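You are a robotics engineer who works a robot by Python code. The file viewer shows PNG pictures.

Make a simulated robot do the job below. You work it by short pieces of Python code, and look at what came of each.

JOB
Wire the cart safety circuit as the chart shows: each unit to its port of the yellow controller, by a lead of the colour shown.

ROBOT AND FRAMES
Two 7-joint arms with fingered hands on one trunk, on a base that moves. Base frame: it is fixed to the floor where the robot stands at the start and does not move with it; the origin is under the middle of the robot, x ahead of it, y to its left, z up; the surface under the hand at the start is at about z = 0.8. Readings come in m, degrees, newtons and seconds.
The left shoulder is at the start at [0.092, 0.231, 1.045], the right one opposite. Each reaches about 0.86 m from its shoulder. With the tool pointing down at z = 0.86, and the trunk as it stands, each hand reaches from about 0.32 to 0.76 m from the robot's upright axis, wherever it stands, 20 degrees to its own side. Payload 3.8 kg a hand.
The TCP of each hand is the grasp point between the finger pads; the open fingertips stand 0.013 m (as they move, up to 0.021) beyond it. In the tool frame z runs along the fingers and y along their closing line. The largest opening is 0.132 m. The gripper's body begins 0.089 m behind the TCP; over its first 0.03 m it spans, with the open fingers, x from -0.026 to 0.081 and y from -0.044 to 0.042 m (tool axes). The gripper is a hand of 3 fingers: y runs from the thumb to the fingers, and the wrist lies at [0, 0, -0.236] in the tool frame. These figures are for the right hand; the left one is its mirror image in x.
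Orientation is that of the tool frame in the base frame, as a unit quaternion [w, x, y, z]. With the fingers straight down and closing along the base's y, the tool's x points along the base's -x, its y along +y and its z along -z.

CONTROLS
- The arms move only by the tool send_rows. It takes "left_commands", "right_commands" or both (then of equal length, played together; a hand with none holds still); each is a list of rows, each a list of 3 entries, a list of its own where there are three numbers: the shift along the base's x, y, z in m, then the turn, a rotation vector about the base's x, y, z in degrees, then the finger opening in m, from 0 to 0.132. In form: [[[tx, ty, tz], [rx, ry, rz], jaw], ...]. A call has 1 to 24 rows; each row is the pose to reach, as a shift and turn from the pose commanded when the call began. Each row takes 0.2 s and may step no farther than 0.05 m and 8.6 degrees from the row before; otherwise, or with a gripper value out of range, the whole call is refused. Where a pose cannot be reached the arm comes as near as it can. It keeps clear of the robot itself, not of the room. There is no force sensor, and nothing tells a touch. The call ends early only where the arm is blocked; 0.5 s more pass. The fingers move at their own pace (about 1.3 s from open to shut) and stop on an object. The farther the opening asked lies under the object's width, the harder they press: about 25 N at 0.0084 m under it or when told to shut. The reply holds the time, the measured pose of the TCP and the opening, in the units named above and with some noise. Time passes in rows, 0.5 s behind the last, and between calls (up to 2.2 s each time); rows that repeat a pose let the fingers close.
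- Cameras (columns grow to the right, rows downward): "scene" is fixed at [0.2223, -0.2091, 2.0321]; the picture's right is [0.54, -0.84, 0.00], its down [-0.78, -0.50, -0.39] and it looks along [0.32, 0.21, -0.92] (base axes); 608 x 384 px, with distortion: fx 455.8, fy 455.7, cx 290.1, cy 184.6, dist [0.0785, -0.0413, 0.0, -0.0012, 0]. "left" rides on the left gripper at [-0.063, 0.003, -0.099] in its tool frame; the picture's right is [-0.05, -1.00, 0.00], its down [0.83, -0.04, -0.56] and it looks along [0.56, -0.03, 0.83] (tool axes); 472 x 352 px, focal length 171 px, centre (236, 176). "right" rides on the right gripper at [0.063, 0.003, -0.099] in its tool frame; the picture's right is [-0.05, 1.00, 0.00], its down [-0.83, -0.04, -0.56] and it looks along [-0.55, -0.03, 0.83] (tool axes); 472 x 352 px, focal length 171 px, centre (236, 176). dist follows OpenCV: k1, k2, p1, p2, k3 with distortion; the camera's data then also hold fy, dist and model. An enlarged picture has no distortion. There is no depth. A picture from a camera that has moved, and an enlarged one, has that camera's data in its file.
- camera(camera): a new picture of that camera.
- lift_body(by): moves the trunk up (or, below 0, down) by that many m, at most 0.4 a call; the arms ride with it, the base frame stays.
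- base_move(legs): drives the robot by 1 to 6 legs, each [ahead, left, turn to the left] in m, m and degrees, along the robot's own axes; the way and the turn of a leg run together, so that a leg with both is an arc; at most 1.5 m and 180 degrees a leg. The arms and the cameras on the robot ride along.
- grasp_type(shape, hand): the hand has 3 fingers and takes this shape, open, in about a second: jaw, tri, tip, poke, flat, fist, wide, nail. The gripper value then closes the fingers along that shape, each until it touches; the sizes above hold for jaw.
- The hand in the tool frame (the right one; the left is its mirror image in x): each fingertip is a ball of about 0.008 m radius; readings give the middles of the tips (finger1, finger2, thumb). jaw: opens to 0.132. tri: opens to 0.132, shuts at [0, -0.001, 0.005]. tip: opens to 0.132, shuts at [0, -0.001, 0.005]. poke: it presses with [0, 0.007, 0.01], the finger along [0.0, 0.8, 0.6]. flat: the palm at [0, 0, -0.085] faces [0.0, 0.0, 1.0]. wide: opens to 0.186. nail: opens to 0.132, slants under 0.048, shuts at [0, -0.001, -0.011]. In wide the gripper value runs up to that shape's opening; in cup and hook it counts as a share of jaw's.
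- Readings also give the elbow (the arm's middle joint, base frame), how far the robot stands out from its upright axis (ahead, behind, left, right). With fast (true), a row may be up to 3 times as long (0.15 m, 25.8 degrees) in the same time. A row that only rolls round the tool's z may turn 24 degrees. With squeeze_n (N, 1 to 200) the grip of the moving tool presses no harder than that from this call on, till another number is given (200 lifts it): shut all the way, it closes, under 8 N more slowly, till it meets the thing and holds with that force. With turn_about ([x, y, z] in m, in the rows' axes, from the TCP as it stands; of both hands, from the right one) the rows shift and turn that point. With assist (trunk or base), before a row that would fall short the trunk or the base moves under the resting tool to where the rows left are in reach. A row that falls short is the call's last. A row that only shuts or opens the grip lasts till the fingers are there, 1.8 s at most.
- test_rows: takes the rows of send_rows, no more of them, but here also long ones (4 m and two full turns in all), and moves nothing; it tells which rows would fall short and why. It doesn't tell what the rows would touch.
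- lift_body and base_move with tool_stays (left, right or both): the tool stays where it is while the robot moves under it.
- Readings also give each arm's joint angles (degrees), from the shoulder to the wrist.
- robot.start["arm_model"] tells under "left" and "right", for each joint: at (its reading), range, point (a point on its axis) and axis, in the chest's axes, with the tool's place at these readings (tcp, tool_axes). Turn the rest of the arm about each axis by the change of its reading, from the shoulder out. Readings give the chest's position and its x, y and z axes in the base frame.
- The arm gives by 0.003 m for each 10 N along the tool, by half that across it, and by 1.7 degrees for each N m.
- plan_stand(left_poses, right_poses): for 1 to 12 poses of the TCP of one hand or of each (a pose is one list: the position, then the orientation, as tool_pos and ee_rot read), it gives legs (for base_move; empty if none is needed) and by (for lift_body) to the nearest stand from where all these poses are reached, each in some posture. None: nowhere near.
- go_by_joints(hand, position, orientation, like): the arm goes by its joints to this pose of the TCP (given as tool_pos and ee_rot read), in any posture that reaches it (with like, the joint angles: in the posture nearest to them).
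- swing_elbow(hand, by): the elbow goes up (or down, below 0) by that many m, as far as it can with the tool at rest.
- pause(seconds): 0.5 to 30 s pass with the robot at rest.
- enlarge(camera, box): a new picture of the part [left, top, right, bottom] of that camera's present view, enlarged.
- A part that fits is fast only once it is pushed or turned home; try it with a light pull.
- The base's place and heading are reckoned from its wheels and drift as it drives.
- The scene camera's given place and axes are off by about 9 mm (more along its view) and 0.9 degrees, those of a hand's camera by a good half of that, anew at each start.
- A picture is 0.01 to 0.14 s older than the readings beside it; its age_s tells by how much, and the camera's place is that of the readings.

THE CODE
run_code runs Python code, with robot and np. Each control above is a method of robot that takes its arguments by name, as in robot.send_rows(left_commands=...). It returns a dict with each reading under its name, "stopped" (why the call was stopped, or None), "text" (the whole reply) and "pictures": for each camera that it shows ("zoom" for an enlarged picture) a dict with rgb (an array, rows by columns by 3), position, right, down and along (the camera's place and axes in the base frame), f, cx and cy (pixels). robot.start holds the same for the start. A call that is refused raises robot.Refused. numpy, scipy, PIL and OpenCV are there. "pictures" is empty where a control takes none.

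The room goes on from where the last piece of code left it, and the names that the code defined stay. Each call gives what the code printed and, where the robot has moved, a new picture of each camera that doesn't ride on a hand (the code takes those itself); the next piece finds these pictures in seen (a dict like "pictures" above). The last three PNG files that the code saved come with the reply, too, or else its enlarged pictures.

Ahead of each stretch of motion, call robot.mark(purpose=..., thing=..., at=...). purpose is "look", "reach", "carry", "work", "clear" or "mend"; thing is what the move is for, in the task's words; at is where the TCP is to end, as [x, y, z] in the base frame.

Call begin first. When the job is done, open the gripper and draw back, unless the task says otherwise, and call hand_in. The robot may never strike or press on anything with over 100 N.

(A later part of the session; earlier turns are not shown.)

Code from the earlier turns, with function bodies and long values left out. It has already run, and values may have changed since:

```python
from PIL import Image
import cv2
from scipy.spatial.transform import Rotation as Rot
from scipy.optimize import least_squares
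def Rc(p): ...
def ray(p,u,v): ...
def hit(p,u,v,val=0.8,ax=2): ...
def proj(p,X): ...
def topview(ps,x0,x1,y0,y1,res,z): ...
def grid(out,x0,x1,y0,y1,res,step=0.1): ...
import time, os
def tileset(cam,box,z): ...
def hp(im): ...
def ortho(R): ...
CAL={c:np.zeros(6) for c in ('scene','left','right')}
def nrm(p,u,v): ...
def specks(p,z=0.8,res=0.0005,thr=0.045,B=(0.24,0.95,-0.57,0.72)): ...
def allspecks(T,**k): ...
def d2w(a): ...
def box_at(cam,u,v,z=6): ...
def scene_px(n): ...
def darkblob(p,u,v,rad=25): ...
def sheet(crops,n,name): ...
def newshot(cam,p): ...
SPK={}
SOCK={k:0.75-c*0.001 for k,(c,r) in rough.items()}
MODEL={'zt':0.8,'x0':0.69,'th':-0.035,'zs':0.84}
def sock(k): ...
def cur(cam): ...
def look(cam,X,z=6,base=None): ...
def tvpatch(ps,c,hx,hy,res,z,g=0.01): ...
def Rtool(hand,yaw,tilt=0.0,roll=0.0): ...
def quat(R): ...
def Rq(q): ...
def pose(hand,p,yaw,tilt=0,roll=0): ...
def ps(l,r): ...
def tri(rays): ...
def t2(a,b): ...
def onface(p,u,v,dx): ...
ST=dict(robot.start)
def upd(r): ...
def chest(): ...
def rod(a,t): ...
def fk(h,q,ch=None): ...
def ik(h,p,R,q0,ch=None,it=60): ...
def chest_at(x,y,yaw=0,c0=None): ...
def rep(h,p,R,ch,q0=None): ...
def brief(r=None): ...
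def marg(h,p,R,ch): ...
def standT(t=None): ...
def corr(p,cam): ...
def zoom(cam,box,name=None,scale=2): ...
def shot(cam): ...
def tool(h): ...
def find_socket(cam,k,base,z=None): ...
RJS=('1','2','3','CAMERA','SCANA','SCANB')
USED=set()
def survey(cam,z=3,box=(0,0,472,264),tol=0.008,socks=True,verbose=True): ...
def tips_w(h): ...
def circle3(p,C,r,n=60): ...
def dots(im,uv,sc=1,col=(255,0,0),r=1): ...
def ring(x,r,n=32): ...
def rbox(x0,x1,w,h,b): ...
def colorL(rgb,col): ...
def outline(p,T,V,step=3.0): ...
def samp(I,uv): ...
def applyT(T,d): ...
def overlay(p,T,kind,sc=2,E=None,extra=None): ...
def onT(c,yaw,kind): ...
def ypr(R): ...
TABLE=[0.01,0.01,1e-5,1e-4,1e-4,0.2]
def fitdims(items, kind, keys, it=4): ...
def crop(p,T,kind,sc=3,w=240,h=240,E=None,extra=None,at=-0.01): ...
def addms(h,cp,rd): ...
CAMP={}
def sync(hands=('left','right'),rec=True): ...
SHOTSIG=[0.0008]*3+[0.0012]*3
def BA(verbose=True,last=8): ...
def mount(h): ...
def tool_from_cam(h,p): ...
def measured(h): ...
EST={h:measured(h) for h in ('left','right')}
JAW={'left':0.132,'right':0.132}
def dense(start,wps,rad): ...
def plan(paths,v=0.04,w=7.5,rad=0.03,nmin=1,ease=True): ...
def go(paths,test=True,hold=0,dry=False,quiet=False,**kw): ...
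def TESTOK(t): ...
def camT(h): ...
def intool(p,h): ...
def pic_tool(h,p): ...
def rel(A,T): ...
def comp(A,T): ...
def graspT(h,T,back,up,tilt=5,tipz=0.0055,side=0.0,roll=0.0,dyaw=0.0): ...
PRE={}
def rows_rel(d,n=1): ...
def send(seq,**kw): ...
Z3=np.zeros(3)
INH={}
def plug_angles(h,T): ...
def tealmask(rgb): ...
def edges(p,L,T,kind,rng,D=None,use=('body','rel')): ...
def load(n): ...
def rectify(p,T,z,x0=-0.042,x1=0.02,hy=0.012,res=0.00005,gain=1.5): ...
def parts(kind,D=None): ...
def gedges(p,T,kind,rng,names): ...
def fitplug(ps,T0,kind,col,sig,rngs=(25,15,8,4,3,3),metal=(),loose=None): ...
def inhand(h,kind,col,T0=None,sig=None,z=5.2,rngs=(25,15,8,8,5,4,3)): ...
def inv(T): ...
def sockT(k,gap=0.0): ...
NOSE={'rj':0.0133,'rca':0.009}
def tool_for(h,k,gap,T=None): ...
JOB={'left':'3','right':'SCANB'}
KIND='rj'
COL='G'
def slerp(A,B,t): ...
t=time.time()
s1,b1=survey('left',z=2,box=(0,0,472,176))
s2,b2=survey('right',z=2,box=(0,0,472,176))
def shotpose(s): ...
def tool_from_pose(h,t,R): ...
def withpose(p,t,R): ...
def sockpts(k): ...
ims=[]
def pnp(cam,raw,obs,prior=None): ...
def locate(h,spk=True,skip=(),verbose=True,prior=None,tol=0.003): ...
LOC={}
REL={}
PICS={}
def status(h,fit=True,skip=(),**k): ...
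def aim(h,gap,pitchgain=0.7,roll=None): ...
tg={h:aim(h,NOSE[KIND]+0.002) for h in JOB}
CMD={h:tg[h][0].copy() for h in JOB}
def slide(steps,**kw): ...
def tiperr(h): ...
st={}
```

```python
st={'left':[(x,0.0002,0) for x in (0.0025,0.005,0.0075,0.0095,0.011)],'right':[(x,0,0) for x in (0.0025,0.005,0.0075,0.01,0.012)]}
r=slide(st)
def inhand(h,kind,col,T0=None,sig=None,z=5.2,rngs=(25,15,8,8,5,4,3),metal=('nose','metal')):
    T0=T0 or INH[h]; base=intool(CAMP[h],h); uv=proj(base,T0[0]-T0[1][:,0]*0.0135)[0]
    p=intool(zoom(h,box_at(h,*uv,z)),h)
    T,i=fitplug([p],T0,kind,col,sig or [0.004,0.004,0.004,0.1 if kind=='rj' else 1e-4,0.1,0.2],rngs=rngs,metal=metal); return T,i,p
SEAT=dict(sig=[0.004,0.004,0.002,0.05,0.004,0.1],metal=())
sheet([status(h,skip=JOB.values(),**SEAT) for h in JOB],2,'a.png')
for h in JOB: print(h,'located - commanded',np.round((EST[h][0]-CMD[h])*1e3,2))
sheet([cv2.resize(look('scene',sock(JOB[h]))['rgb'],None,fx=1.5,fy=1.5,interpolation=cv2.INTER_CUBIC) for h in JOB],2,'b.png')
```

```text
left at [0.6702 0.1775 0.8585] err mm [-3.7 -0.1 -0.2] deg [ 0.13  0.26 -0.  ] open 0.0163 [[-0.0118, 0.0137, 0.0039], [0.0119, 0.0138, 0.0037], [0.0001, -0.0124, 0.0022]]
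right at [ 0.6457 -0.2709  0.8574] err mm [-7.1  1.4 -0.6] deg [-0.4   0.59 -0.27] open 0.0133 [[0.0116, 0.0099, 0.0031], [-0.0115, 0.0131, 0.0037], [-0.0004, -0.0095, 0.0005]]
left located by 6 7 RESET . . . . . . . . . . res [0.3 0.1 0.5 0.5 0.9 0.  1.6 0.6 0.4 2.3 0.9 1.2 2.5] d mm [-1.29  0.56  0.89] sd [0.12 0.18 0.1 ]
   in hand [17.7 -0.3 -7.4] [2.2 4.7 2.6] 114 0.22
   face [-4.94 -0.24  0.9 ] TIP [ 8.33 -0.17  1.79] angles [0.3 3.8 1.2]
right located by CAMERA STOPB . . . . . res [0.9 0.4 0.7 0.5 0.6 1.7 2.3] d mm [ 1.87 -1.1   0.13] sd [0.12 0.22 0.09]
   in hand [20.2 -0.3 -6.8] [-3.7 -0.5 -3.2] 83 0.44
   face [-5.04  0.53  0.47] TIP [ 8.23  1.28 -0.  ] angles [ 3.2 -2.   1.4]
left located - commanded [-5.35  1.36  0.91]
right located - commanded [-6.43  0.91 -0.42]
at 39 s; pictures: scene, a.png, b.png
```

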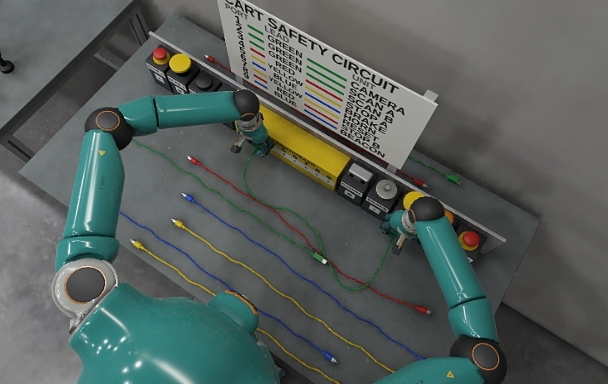

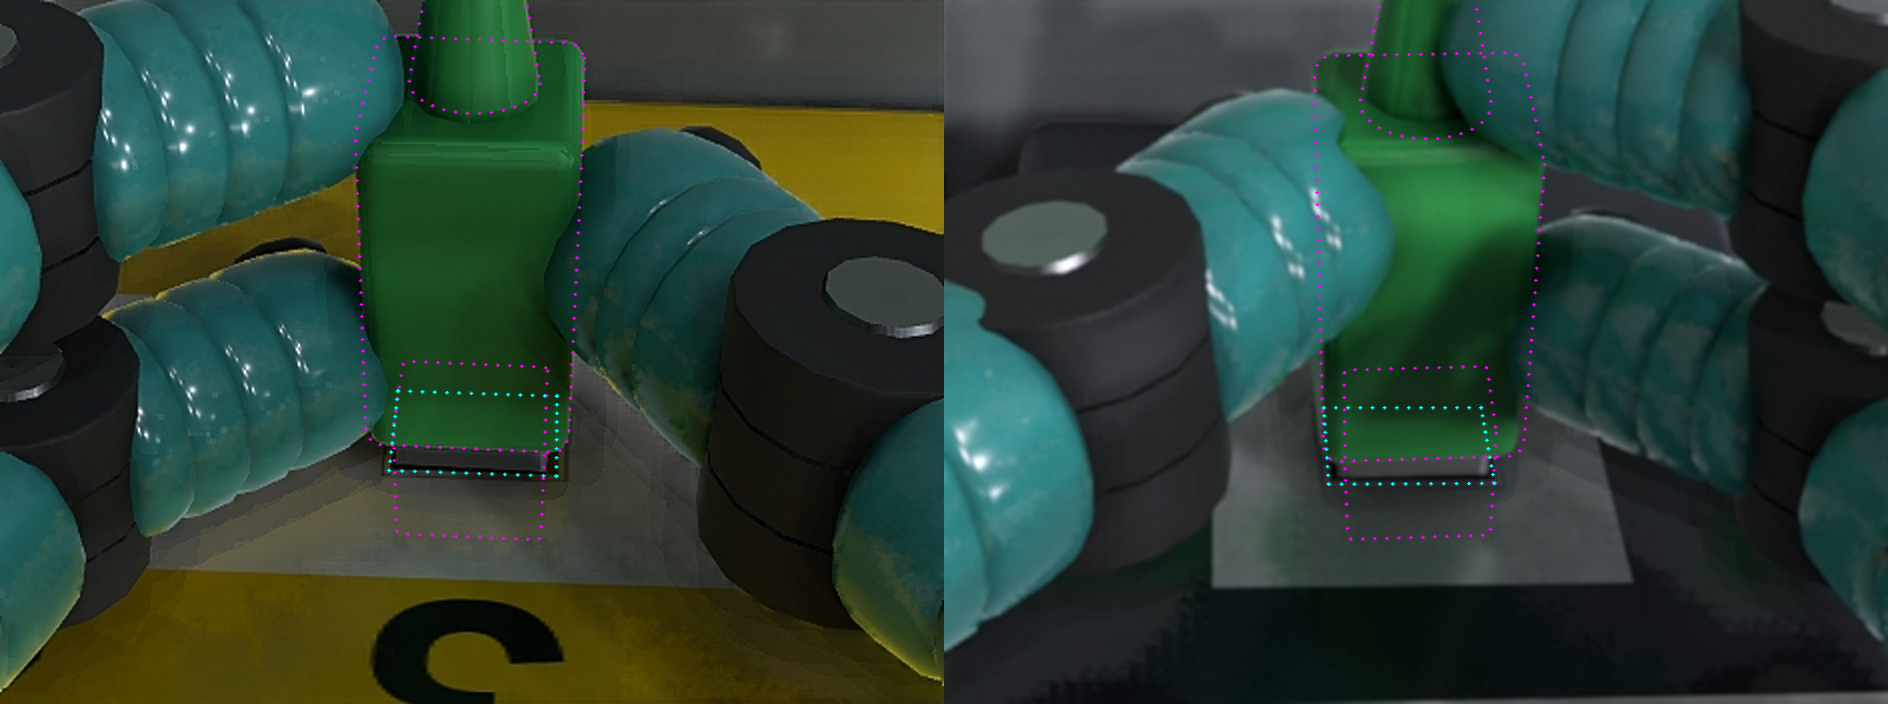

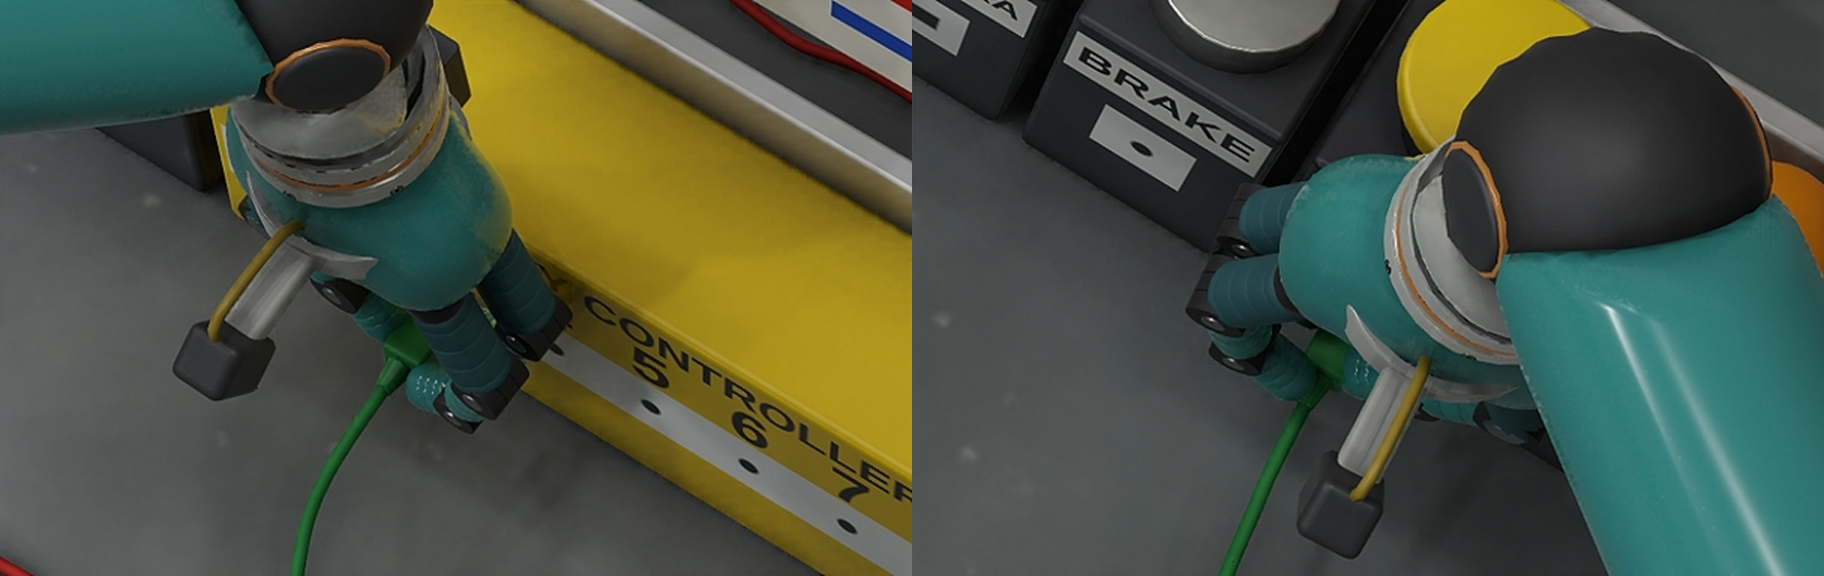

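```python
robot.mark(purpose='work',thing='light pull on the green plugs',at=(EST['left'][0]+[-0.001,0,0]).tolist())
r=slide({'left':[(-0.004,0,0),(-0.0065,0,0),(-0.0075,0,0)],'right':[(-0.0045,0,0),(-0.0075,0,0),(-0.0086,0,0)]})
old=dict(PICS)
sheet([status(h,skip=JOB.values(),**SEAT) for h in JOB],2,'a.png')
for h in JOB: print(h,'located - commanded',np.round((EST[h][0]-CMD[h])*1e3,2))
```

```text
left at [0.6687 0.1776 0.8584] err mm [ 6.9 -0.8 -0.8] deg [-0.02 -0.36 -0.04] open 0.0156 [[-0.0118, 0.0137, 0.0039], [0.0119, 0.0138, 0.0037], [0.0001, -0.0124, 0.0022]]
right at [ 0.6462 -0.2716  0.8579] err mm [ 7.4 -0.1 -0.5] deg [ 0.16 -0.48 -0.12] open 0.0123 [[0.0116, 0.0099, 0.0031], [-0.0116, 0.0134, 0.0054], [0.0006, -0.0105, 0.0015]]
left located by 6 7 RESET . . . . . . . . . . res [0.1 0.2 0.7 0.3 1.4 0.4 0.6 0.9 0.6 0.5 3.  2.  1. ] d mm [-0.47  0.94  0.93] sd [0.12 0.18 0.1 ]
   in hand [18.4 -0.2 -7.7] [1.6 4.7 2.2] 114 0.21
   face [-4.9  -0.16  0.87] TIP [ 8.37 -0.22  1.85] angles [-0.3  4.2  0.7]
right located by CAMERA STOPB . . . . . . res [0.5 0.1 0.3 0.1 0.1 0.4 2.7 1.1] d mm [ 0.59 -0.27  0.05] sd [0.12 0.22 0.09]
   in hand [21.  -0.3 -7.2] [-3.3 -0.5 -2.9] 86 0.34
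   face [-4.91  0.35  0.62] TIP [8.36 1.15 0.28] angles [ 3.4 -1.5  1.8]
left located - commanded [1.39 1.06 1.06]
right located - commanded [ 1.49  0.25 -0.11]
at 40 s; pictures: scene, a.png
```

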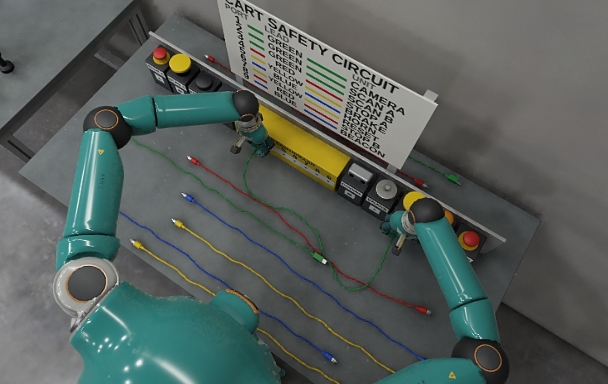

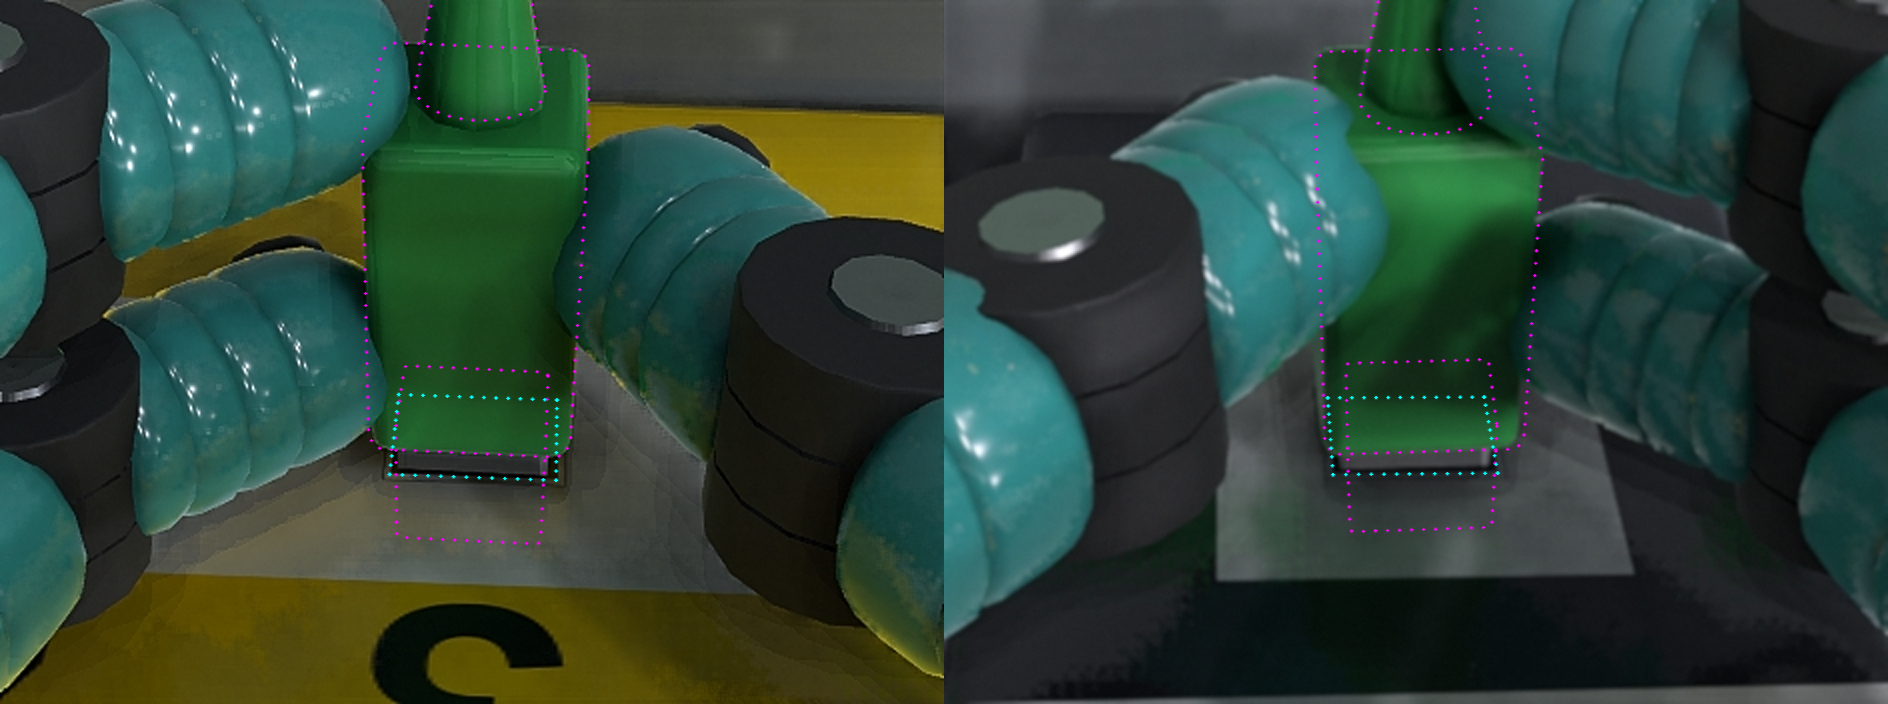

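```python
r=slide({h:[(-0.0016,0,0),(-0.0016,0,0)] for h in JOB})
sheet([status(h,skip=JOB.values(),**SEAT) for h in JOB],2,'a.png')
for h in JOB: print(h,'located - commanded',np.round((EST[h][0]-CMD[h])*1e3,2))
```

```text
left at [0.6682 0.1773 0.858 ] err mm [ 1.4 -0.9 -1.3] deg [-0.05  0.01 -0.09] open 0.0152 [[-0.0118, 0.0137, 0.0039], [0.0126, 0.0134, 0.0027], [0.0002, -0.0118, 0.0034]]
right at [ 0.6462 -0.2717  0.8579] err mm [ 1.1  0.4 -0.8] deg [ 0.02 -0.   -0.02] open 0.0112 [[0.0116, 0.0099, 0.0031], [-0.0123, 0.0123, 0.0051], [0.0006, -0.0105, 0.0015]]
left located by 6 7 RESET . . . . . . . . . res [0.2 0.3 0.5 0.4 1.2 0.2 0.7 0.1 0.4 1.9 1.1 4. ] d mm [-0.44  0.92  0.94] sd [0.12 0.19 0.1 ]
   in hand [18.6 -0.  -7.4] [2.1 4.7 1.6] 114 0.21
   face [-5.18 -0.25  0.74] TIP [ 8.09 -0.19  1.73] angles [0.3 4.3 0.1]
right located by CAMERA STOPB . . . . . . res [0.5 0.  0.2 0.2 0.5 1.5 2.4 0.4] d mm [-0.06 -0.06 -1.18] sd [0.12 0.22 0.09]
   in hand [22.8 -1.  -8.4] [-3.8 -0.4 -5.3] 91 0.37
   face [-3.47  0.08 -1.38] TIP [ 9.81  0.76 -1.7 ] angles [ 2.9 -1.4 -0.6]
left located - commanded [2.56 0.68 0.62]
right located - commanded [ 2.7   0.28 -0.82]
at 40 s; pictures: scene, a.png
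```

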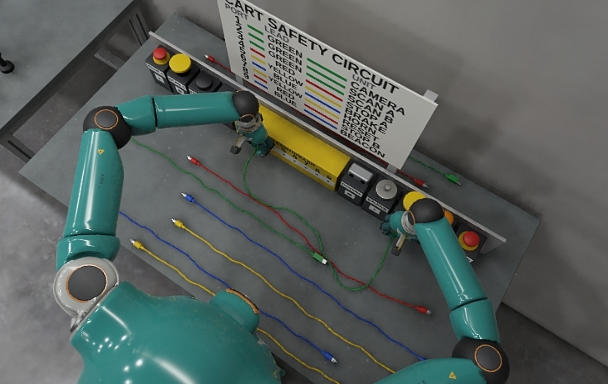

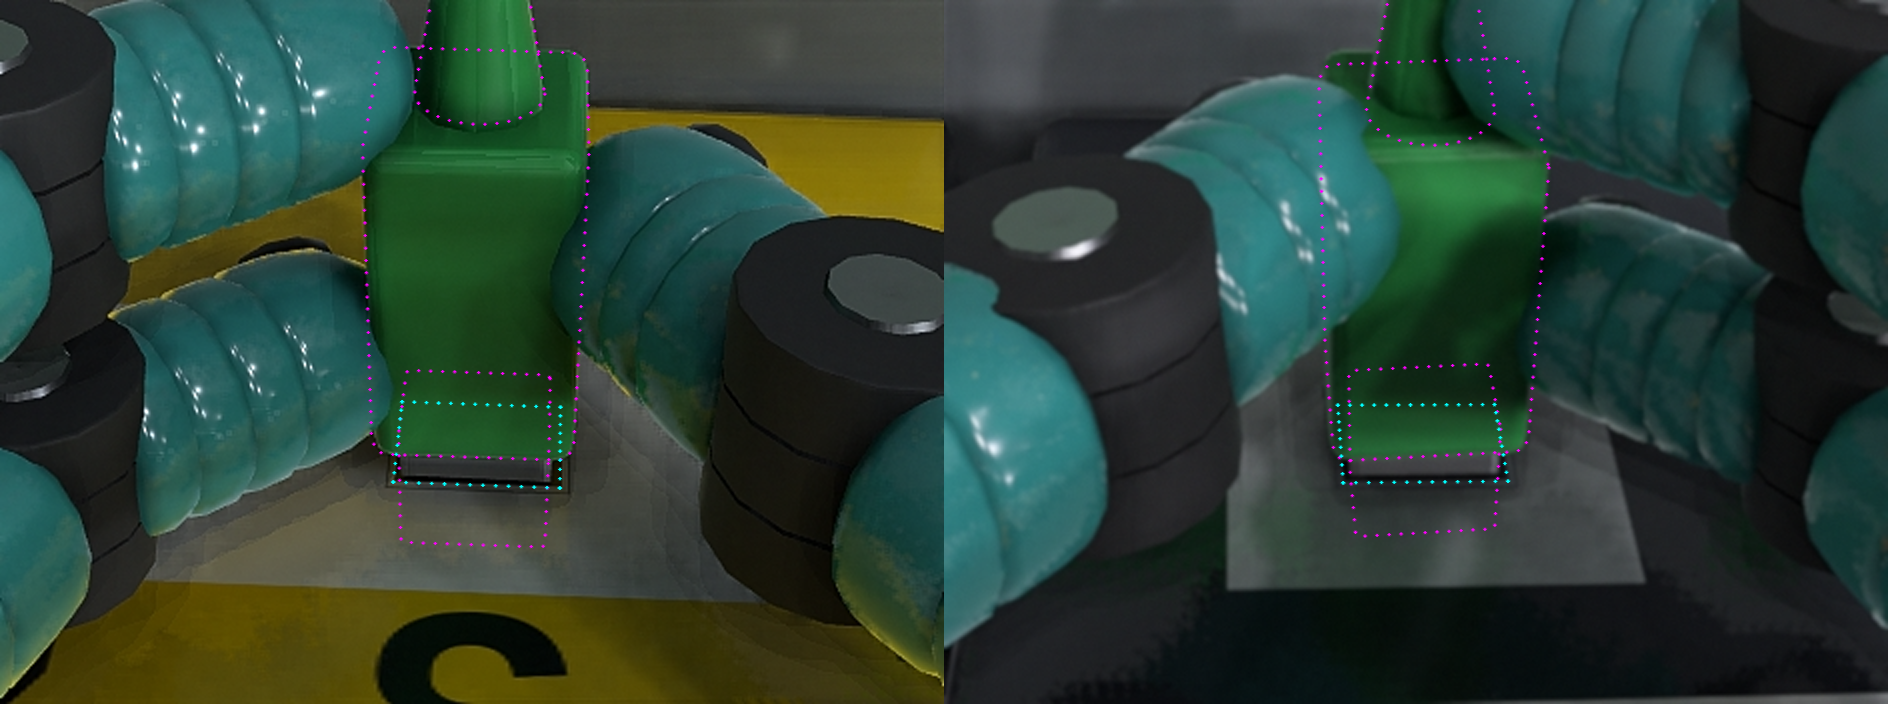

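```python
USED|={'3','SCANB'}
def scenetop(name='a.png',B=(0.2,0.8,-0.62,0.74),res=0.0009,z=3,extra=()):
    T=[corr(p,'scene') for p in tileset('scene',[20,20,540,384],z)]
    tv=topview(list(extra)+T,*B,res,MODEL['zt']+0.004); Image.fromarray(grid(np.clip(tv*1.25,0,255).astype(np.uint8),*B,res)).save(name); return T
T_=scenetop()
Image.fromarray(tvpatch([look('scene',np.array([0.5,-0.13,0.8]))],(0.5,-0.13),0.05,0.08,0.00016,0.804)).save('b.png')
```

```text
at 40 s; pictures: a.png, b.png
```

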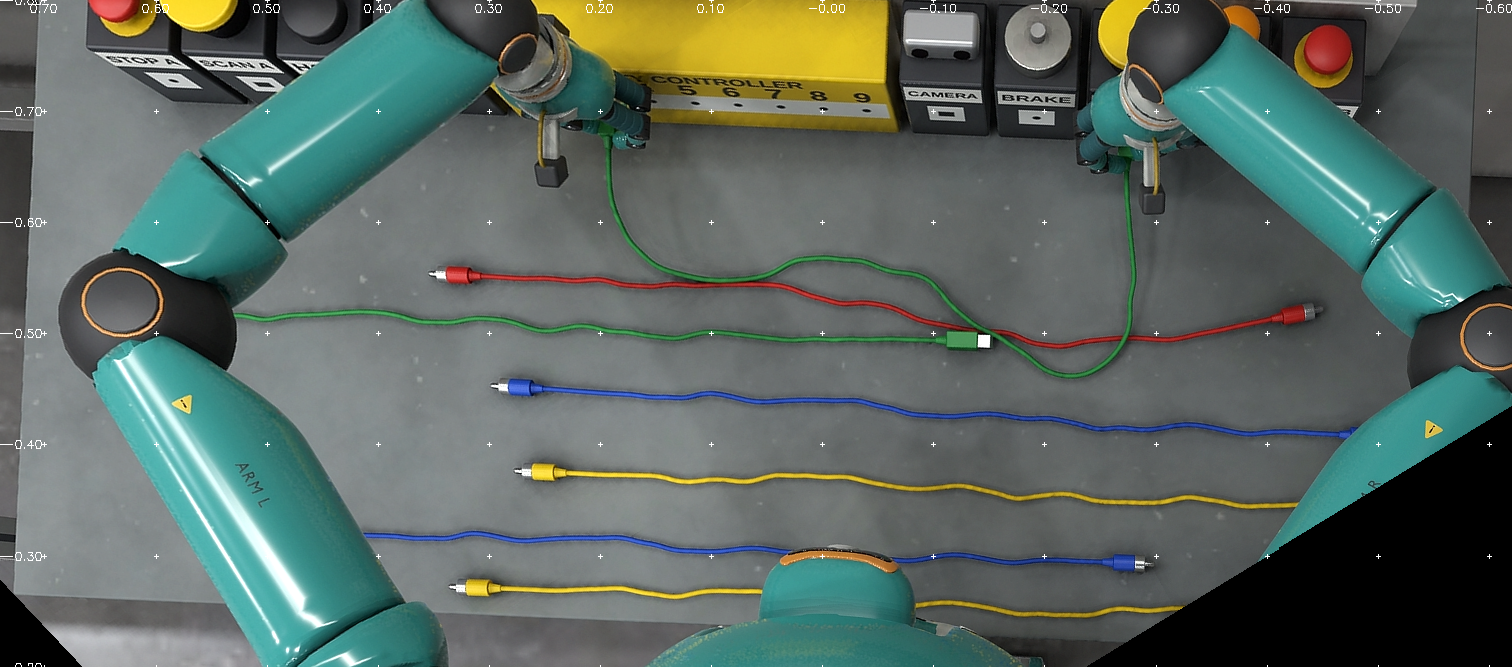

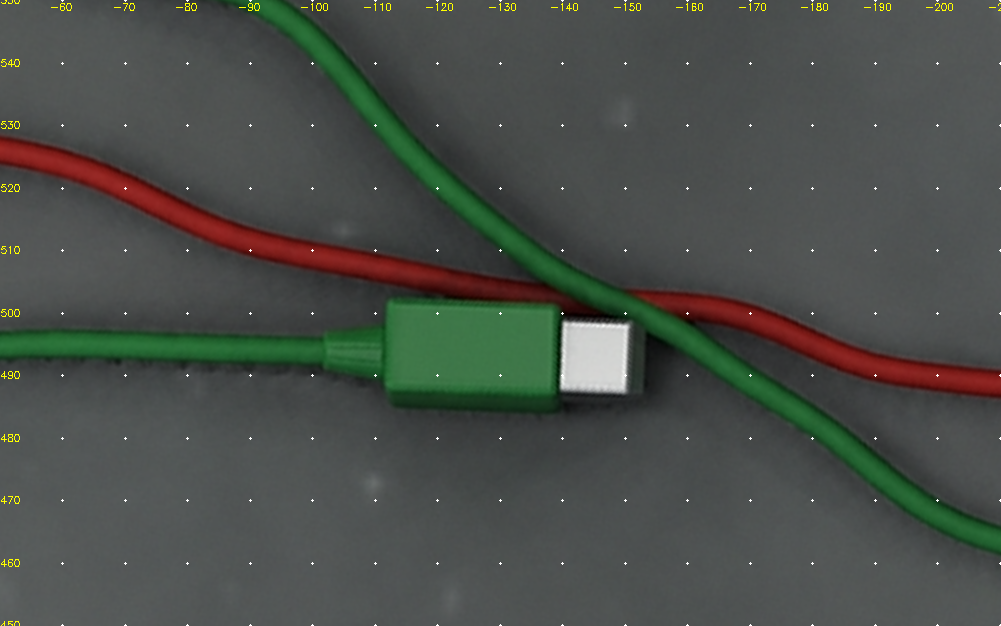

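```python
def go(paths,test=True,hold=0,dry=False,quiet=False,prefix=None,suffix=None,**kw):
    ex={k:kw.pop(k) for k in ('squeeze_n','assist') if k in kw}; Rz,_=standT()
    if prefix:
        for h in prefix: JAW[h+'_old']=JAW[h]; JAW[h]=prefix[h][-1][1]
    rows=plan(paths,**kw)
    if prefix:
        npre=max(len(v) for v in prefix.values())
        for h in paths:
            pf=prefix.get(h,[(Z3,JAW[h])]); pf=list(pf)+[pf[-1]]*(npre-len(pf)); o=Rz.T@np.array(pf[-1][0],float)
            rows[h+'_commands']=[[(Rz.T@np.array(s,float)).tolist(),[0,0,0],float(j)] for s,j in pf]+[[(np.array(r[0])+o).tolist(),r[1],r[2]] for r in rows[h+'_commands']]
        for h in prefix: JAW[h]=JAW.pop(h+'_old')
    for k in rows: rows[k]+=[rows[k][-1]]*hold
    n=len(next(iter(rows.values())))
    if test or dry:
        t=robot.test_rows(**rows)
        if dry or not TESTOK(t): print(n,'rows; test:',t['text'])
        if dry: return rows
        if not TESTOK(t): raise RuntimeError('test failed')
    r=upd(robot.send_rows(**rows,**ex)); sync()
    for h in paths:
        m=measured(h); tg=paths[h][-1]; JAW[h]=tg[2]; EST[h]=(tg[0].copy(),tg[1].copy()); CMD[h]=tg[0].copy()
        e=m[0]-EST[h][0]; er=np.degrees(Rot.from_matrix(m[1]@EST[h][1].T).as_rotvec())
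        print(h,n,'rows; at',m[0],'err mm',np.round(e*1e3,1),'deg',np.round(er,2),'open',ST[h+'_opening'])
    if r['stopped']: print('STOPPED',r['stopped'])
    return r
ROLL={'left':-1.5,'right':1.5}; BACK={'rj':0.017,'rca':0.0205}
def gpose(h,T,up,kind,back=None): return graspT(h,T,back or BACK[kind],up,tilt=3,roll=ROLL[h])
def faceT(xy,yaw,kind): 
    T=onT(xy,yaw,kind); return (np.r_[xy[0],xy[1],T[0][2]],T[1])
def leave(h,up=0.028,back=0.006):
    return (EST[h][0]+[-back,0,up],EST[h][1],0.026)
TG={'left':faceT((0.523,0.661),88.5,'rj'),'right':faceT((0.49,-0.07),-91,'rj')}
gl=gpose('left',TG['left'],0.032,'rj'); gr=gpose('right',TG['right'],0.055,'rj')
L0,R0_=EST['left'],EST['right']
paths={'left':[leave('left'),(np.array([0.585,0.33,0.905]),slerp(L0[1],gl[1],0.35),0.028),(gl[0]+[0.005,-0.04,0.03],slerp(L0[1],gl[1],0.95),0.028),(gl[0],gl[1],0.028)],
 'right':[leave('right'),(np.array([0.57,-0.21,0.905]),slerp(R0_[1],gr[1],0.35),0.028),(gr[0]+[0.005,-0.02,0.02],slerp(R0_[1],gr[1],0.95),0.028),(gr[0],gr[1],0.028)]}
u=np.array([0.0025,0,0]); prefix={h:[(u,0.0),(u,0.025)] for h in JOB}
robot.mark(purpose='reach',thing='let go; plugs of the second green lead',at=gl[0].tolist())
r=go(paths,prefix=prefix,v=0.04,rad=0.02); brief()
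sheet([cv2.resize(look('scene',sock(k)-[0.02,0,0])['rgb'],None,fx=1.5,fy=1.5,interpolation=cv2.INTER_CUBIC) for k in ('3','SCANB')],2,'b.png')
def refine(h,kind,col,z=4,rngs=(40,25,15,8,5,3),dz=0.002):
    base=corr(CAMP[h],h); p=look(h,TG[h][0]-TG[h][1][:,0]*0.014,z,base)
    T0=(np.r_[TG[h][0][:2],MODEL['zt']+0.0074],TG[h][1])
    T,i=fitplug([p],T0,kind,col,TABLE,rngs=rngs); T,i=fitplug([p],T,kind,col,[0.01,0.01,dz,1e-4,1e-4,0.2],rngs=(6,4,3),metal=('nose','metal'))
    A=pic_tool(h,p); EST[h]=A; TG[h]=T; PRE[h]=rel(A,T)
    print(h,'plug',T[0],'yaw %.1f'%ypr(T[1])[0],i['n'],round(i['med'],2),'tips in plug frame mm',np.round(((TIPN(h)-PRE[h][0])@PRE[h][1])*1e3,1).tolist()); return overlay(p,T,kind,2)
def TIPN(h):
    s=-1 if h=='left' else 1; o=ST[h+'_opening']/2+0.008
    return np.array([[0.012*s,o,0.0055],[-0.012*s,o,0.0061],[0,-o-0.001,0.0044]])
Image.fromarray(refine('left','rj','G')).save('a.png')
```

```text
left 18 rows; at [0.5229 0.6428 0.8368] err mm [ 0.5 -1.   0.8] deg [-0.11  0.24 -0.06] open 0.0275
right 18 rows; at [ 0.4904 -0.0514  0.8596] err mm [0.2 1.4 0.6] deg [-0.16 -0.06 -0.14] open 0.0265
left [0.5221 0.6424 0.8366] open 0.0275 q [ 77  90 -94  52 119 -64 -27] elbow [0.28 0.48 1.17]
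right [ 0.4904 -0.0504  0.8598] open 0.0265 q [ 98  34 -80 106  83 -86  94] elbow [ 0.47 -0.33  1.13]
base [0.0951, -0.0473, 0.2] chest [0.1048, -0.0488, 1.1502] [0.9609, 0.0007, -0.2769] trunk [-0.445, 0.036] t 44.8 stopped None
left plug [0.5229 0.6492 0.8058] yaw 87.9 189 0.22 tips in plug frame mm [[-17.4, -22.3, 25.6], [6.6, -22.0, 26.2], [-5.9, 22.4, 26.3]]
at 45 s; pictures: scene, b.png, a.png
```

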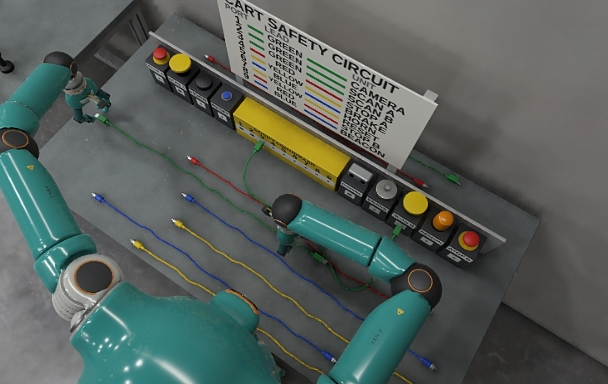

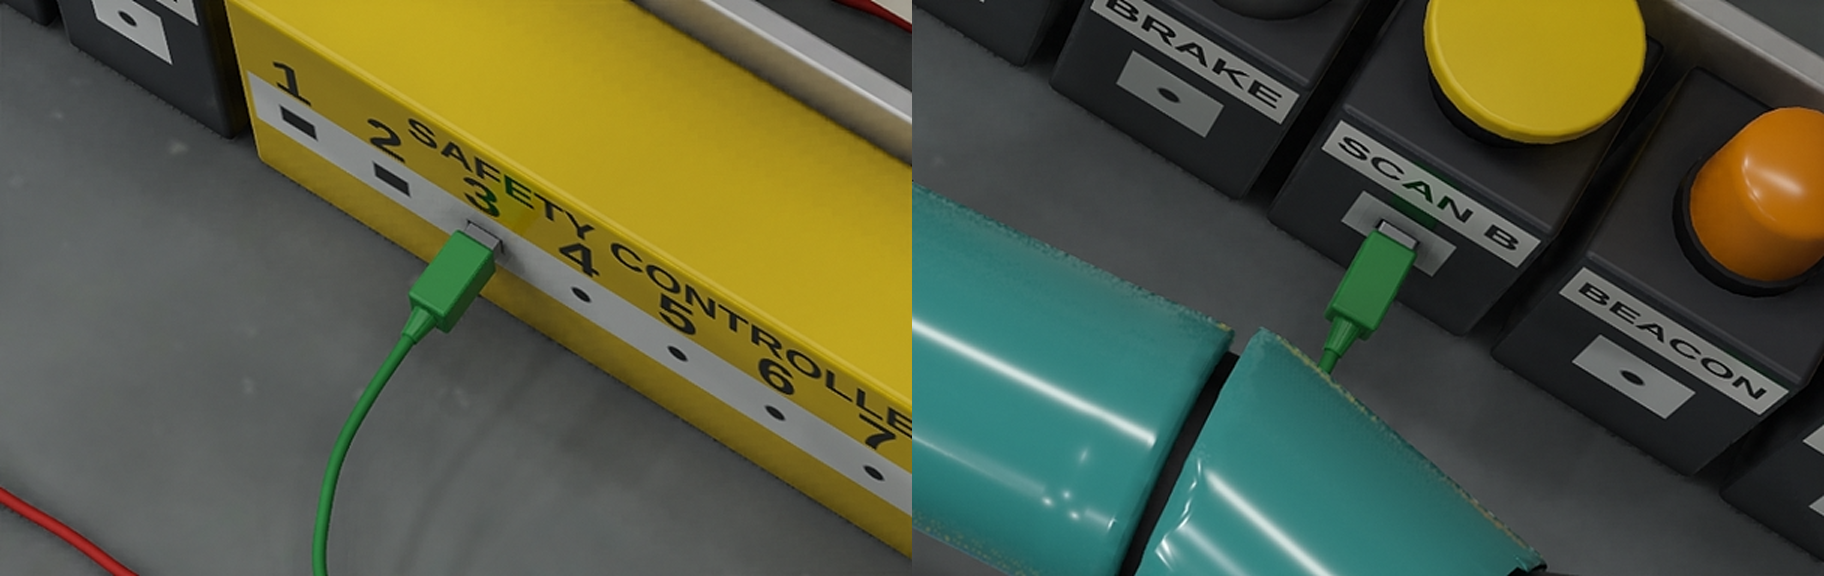

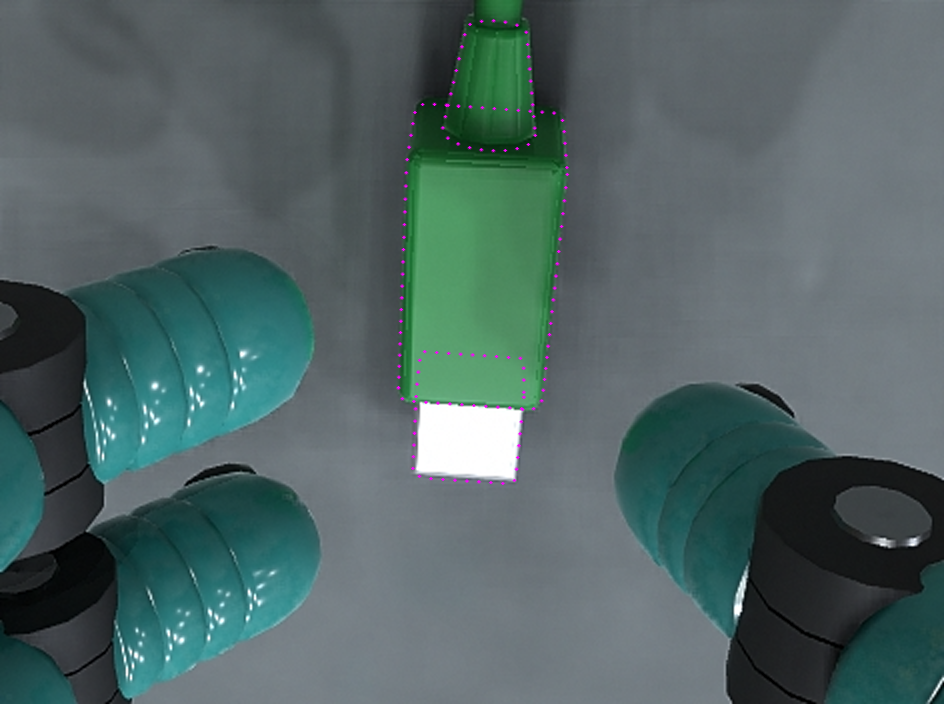

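```python
T0=sockT('SCANB',0.005); base=corr(CAMP['right'],'right'); p=look('right',T0[0]-[0.012,0,0],6,base); q=look('scene',T0[0]-[0.012,0,0])
A=locate('right',skip=()); p=withpose(p,*LOC['right'])
T,i=fitplug([p],T0,'rj','G',[0.003,0.0003,0.003,0.02,0.2,0.02],rngs=(10,6,4,3)); e=rel(sockT('SCANB'),T); print(e[0]*1e3,ypr(e[1]),i['med'],i['n'])
T2,i=fitplug([q],T0,'rj','G',[0.003,0.001,0.0001,0.02,0.002,0.05],rngs=(10,6,4,3)); e=rel(sockT('SCANB'),T2); print(e[0]*1e3,ypr(e[1]),i['med'],i['n'])
T0=sockT('3',0.005); q2=look('scene',T0[0]-[0.012,0,0]); T3,i=fitplug([q2],T0,'rj','G',[0.003,0.001,0.0001,0.02,0.002,0.05],rngs=(10,6,4,3)); e=rel(sockT('3'),T3); print(e[0]*1e3,ypr(e[1]),i['med'],i['n'])
im=cv2.resize(np.clip(p['rgb'][::-1,::-1]*1.5,0,255).astype(np.uint8),None,fx=3,fy=3,interpolation=cv2.INTER_CUBIC); Image.fromarray(im).save('a.png')
sheet([crop(p,T,'rj',w=300),crop(q,T2,'rj',w=300),crop(q2,T3,'rj',w=300)],3,'b.png')
```

```text
right located by CAMERA BRAKE . . res [0.7 0.6 1.1 2.1] d mm [-0.63  1.22  0.16] sd [0.28 0.21 0.23]
[-5.  0.  0.] [ 0. -0.  0.] nan 0
[-4.2003 -0.1971  0.0009] [2.108  0.0082 0.4599] 0.16166400008350362 68
[-5.037   0.0327  0.0005] [ 0.3493 -0.0001  0.0974] 0.15982338194443546 62
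at 45 s; pictures: a.png, b.png
```

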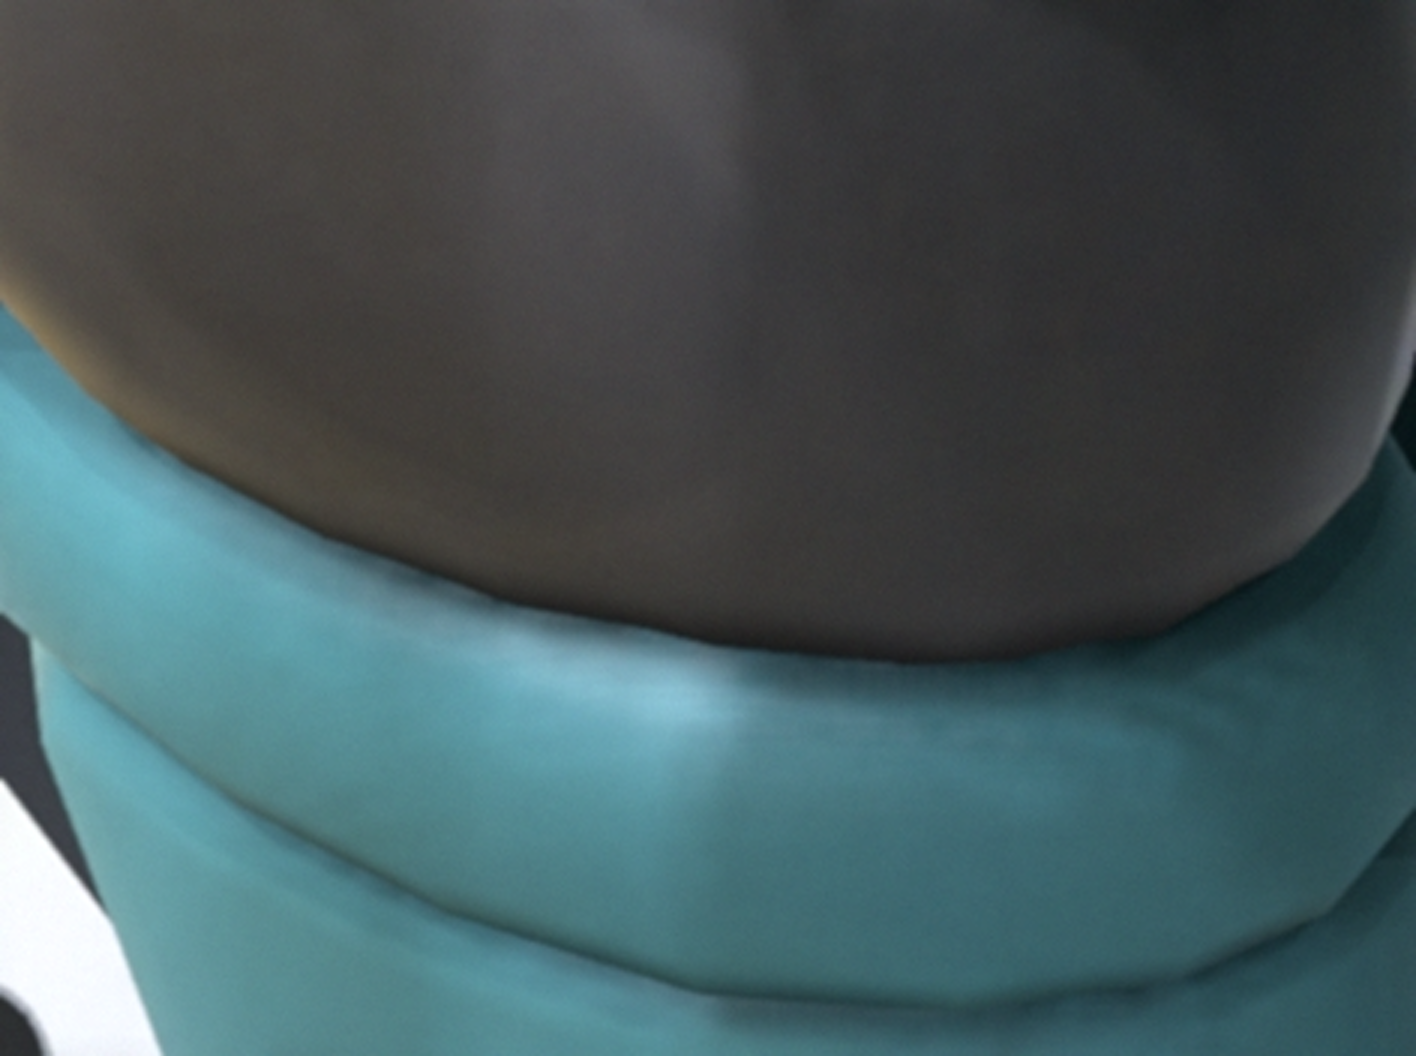

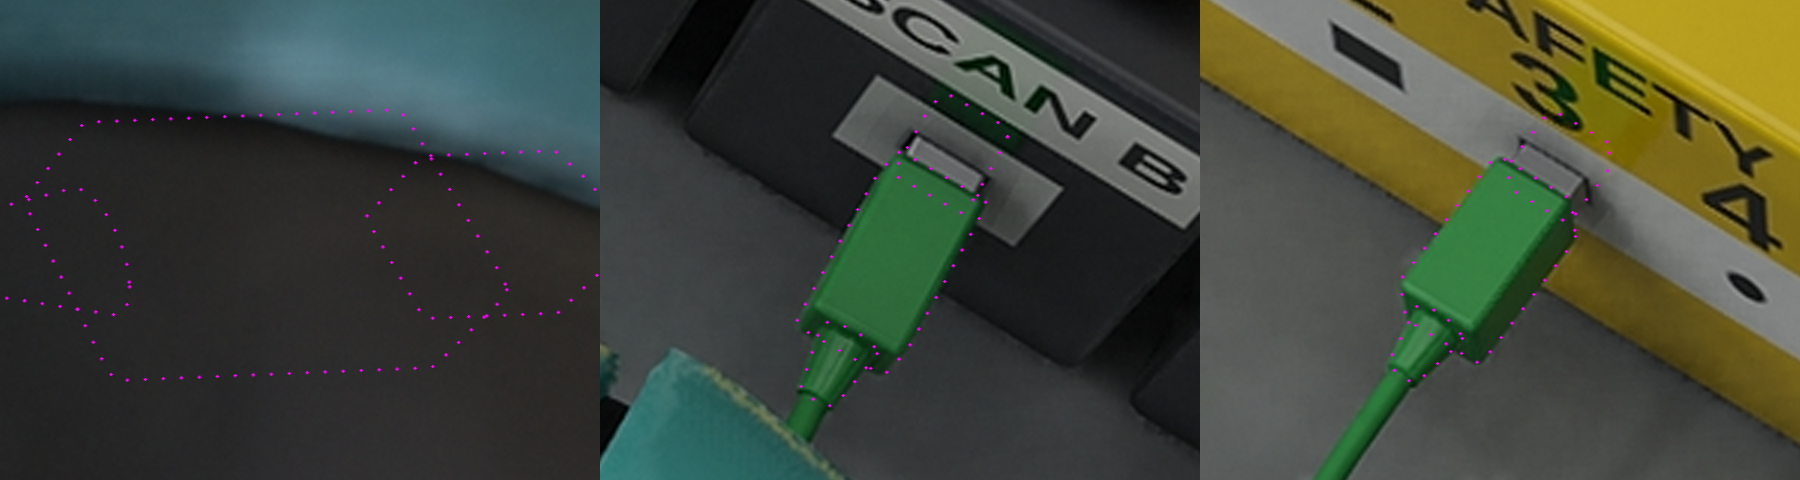

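```python
def descend(hs,kind,up=0.008,jaw=0.027,back=None):
    P={}
    for h in hs:
        g=gpose(h,TG[h],up,kind,back); g[0][2]+=TG[h][0][2]-(MODEL['zt']+0.0074); mid=g[0].copy(); mid[2]+=0.015
        P[h]=[(mid,g[1],jaw),(g[0],g[1],jaw)] if EST[h][0][2]>mid[2]+0.004 else [(g[0],g[1],jaw)]
    return go(P,v=0.013,nmin=4,rad=0.008,test=False)
robot.mark(purpose='reach',thing='left plug of the second green lead',at=gpose('left',TG['left'],0.008,'rj')[0].tolist())
descend(['left'],'rj')
Image.fromarray(refine('left','rj','G')).save('a.png'); print(ST['left_fingertips'])
```

```text
left 5 rows; at [0.5217 0.6321 0.8151] err mm [-0.4  0.2  3.2] deg [ 0.27 -0.16  0.29] open 0.0282
left plug [0.5222 0.6499 0.8056] yaw 88.0 187 0.22 tips in plug frame mm [[-29.1, -22.2, 4.1], [-5.1, -22.1, 4.8], [-17.3, 23.0, 4.6]]
[[-0.0123, 0.0227, 0.0048], [0.012, 0.0212, 0.0054], [0.0008, -0.0218, 0.0037]]
at 46 s; pictures: scene, a.png
```

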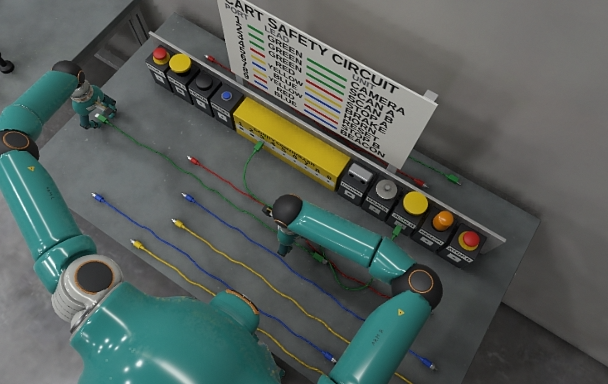

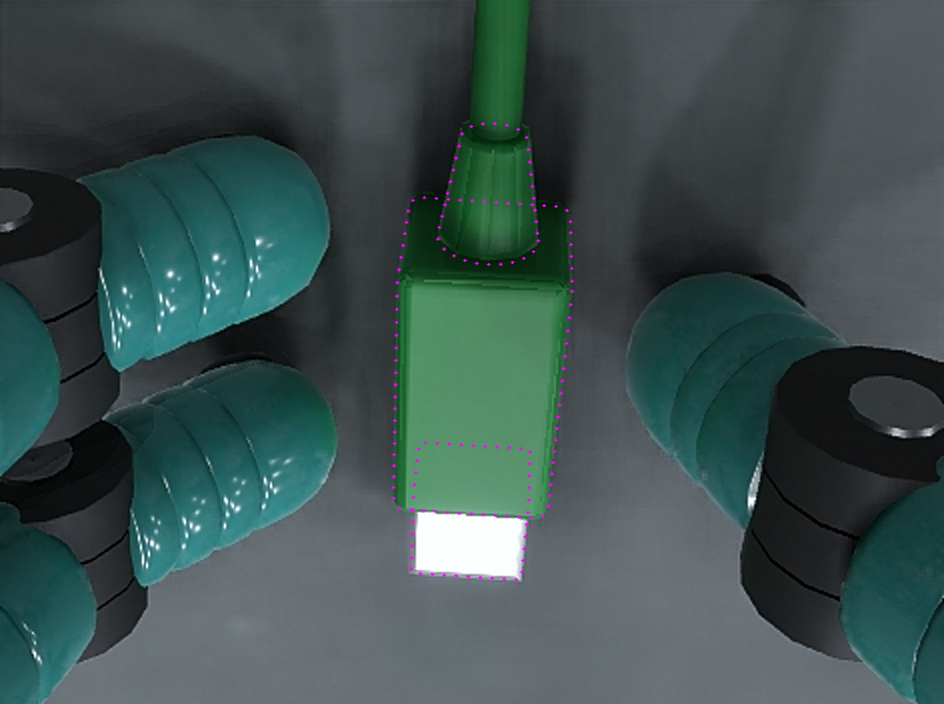

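```python
def pinch(hs,kind,back=None,dz=0.0,**kw):
    seq={}
    for h in hs:
        g=gpose(h,TG[h],0.01,kind,back); d=g[0]-EST[h][0]; d[2]=0; 
        if np.linalg.norm(d)<0.0007: d*=0
        d[2]=dz[h] if isinstance(dz,dict) else dz
        seq[h]=([(d,Z3,JAW[h])] if np.linalg.norm(d[:2])>0.0015 else [])+[(d,Z3,0.02),(d,Z3,0.0)]; CMD[h]=CMD[h]+d; print(h,'correction',np.round(d*1e3,1))
    n=max(len(s) for s in seq.values()); seq={h:[(s[0][0],Z3,JAW[h])]*(n-len(s))+s for h,s in seq.items()}
    r=send(seq,**kw); ims=[]
    for h in hs:
        T0=(PRE[h][0]+[0,-PRE[h][0][1],-0.003],PRE[h][1]); T,i,p=inhand(h,KIND,COL,T0); INH[h]=T
        print(h,'in hand',np.round(plug_angles(h,T)[1]*1e3,1),np.round(plug_angles(h,T)[0],1),i['n'],round(i['med'],2),'tips',np.round((np.array(ST[h+'_fingertips'])-T[0])@T[1]*1e3,1).tolist()); ims.append(overlay(p,T,KIND,2))
    return ims
ims=pinch(['left'],'rj',dz=0.001); sheet(ims,1,'a.png')
EST['left']=(CMD['left'].copy(),EST['left'][1])
L0=EST['left']; top=np.array([0.49,0.665,1.04]); Rtop=Rtool('left',88,25)
rows=go({'left':[(L0[0]+[-0.001,0.003,0.03],L0[1],0),(top,Rtop,0)]},v=0.035,dry=True)
```

```text
left correction [-0.  0.  1.]
left at [0.5242 0.6317 0.8138] err mm [ 2.6 -0.7 -2.4] deg [-0.01 -0.21 -0.16] open 0.0196 [[-0.0126, 0.0139, 0.004], [0.0122, 0.0142, 0.0038], [-0.0003, -0.0123, 0.0005]]
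left in hand [16.8 -0.4 -5.7] [0.6 1.6 4.6] 146 0.28 tips [[-29.1, -13.1, 2.5], [-4.4, -13.5, 4.2], [-16.8, 13.3, 4.6]]
9 rows; test: every row is in reach
left fingertips at the last pose, as now bent (base frame): [[0.503, 0.656, 1.03], [0.504, 0.678, 1.04], [0.477, 0.667, 1.038]]
at 47 s; pictures: scene, a.png
```

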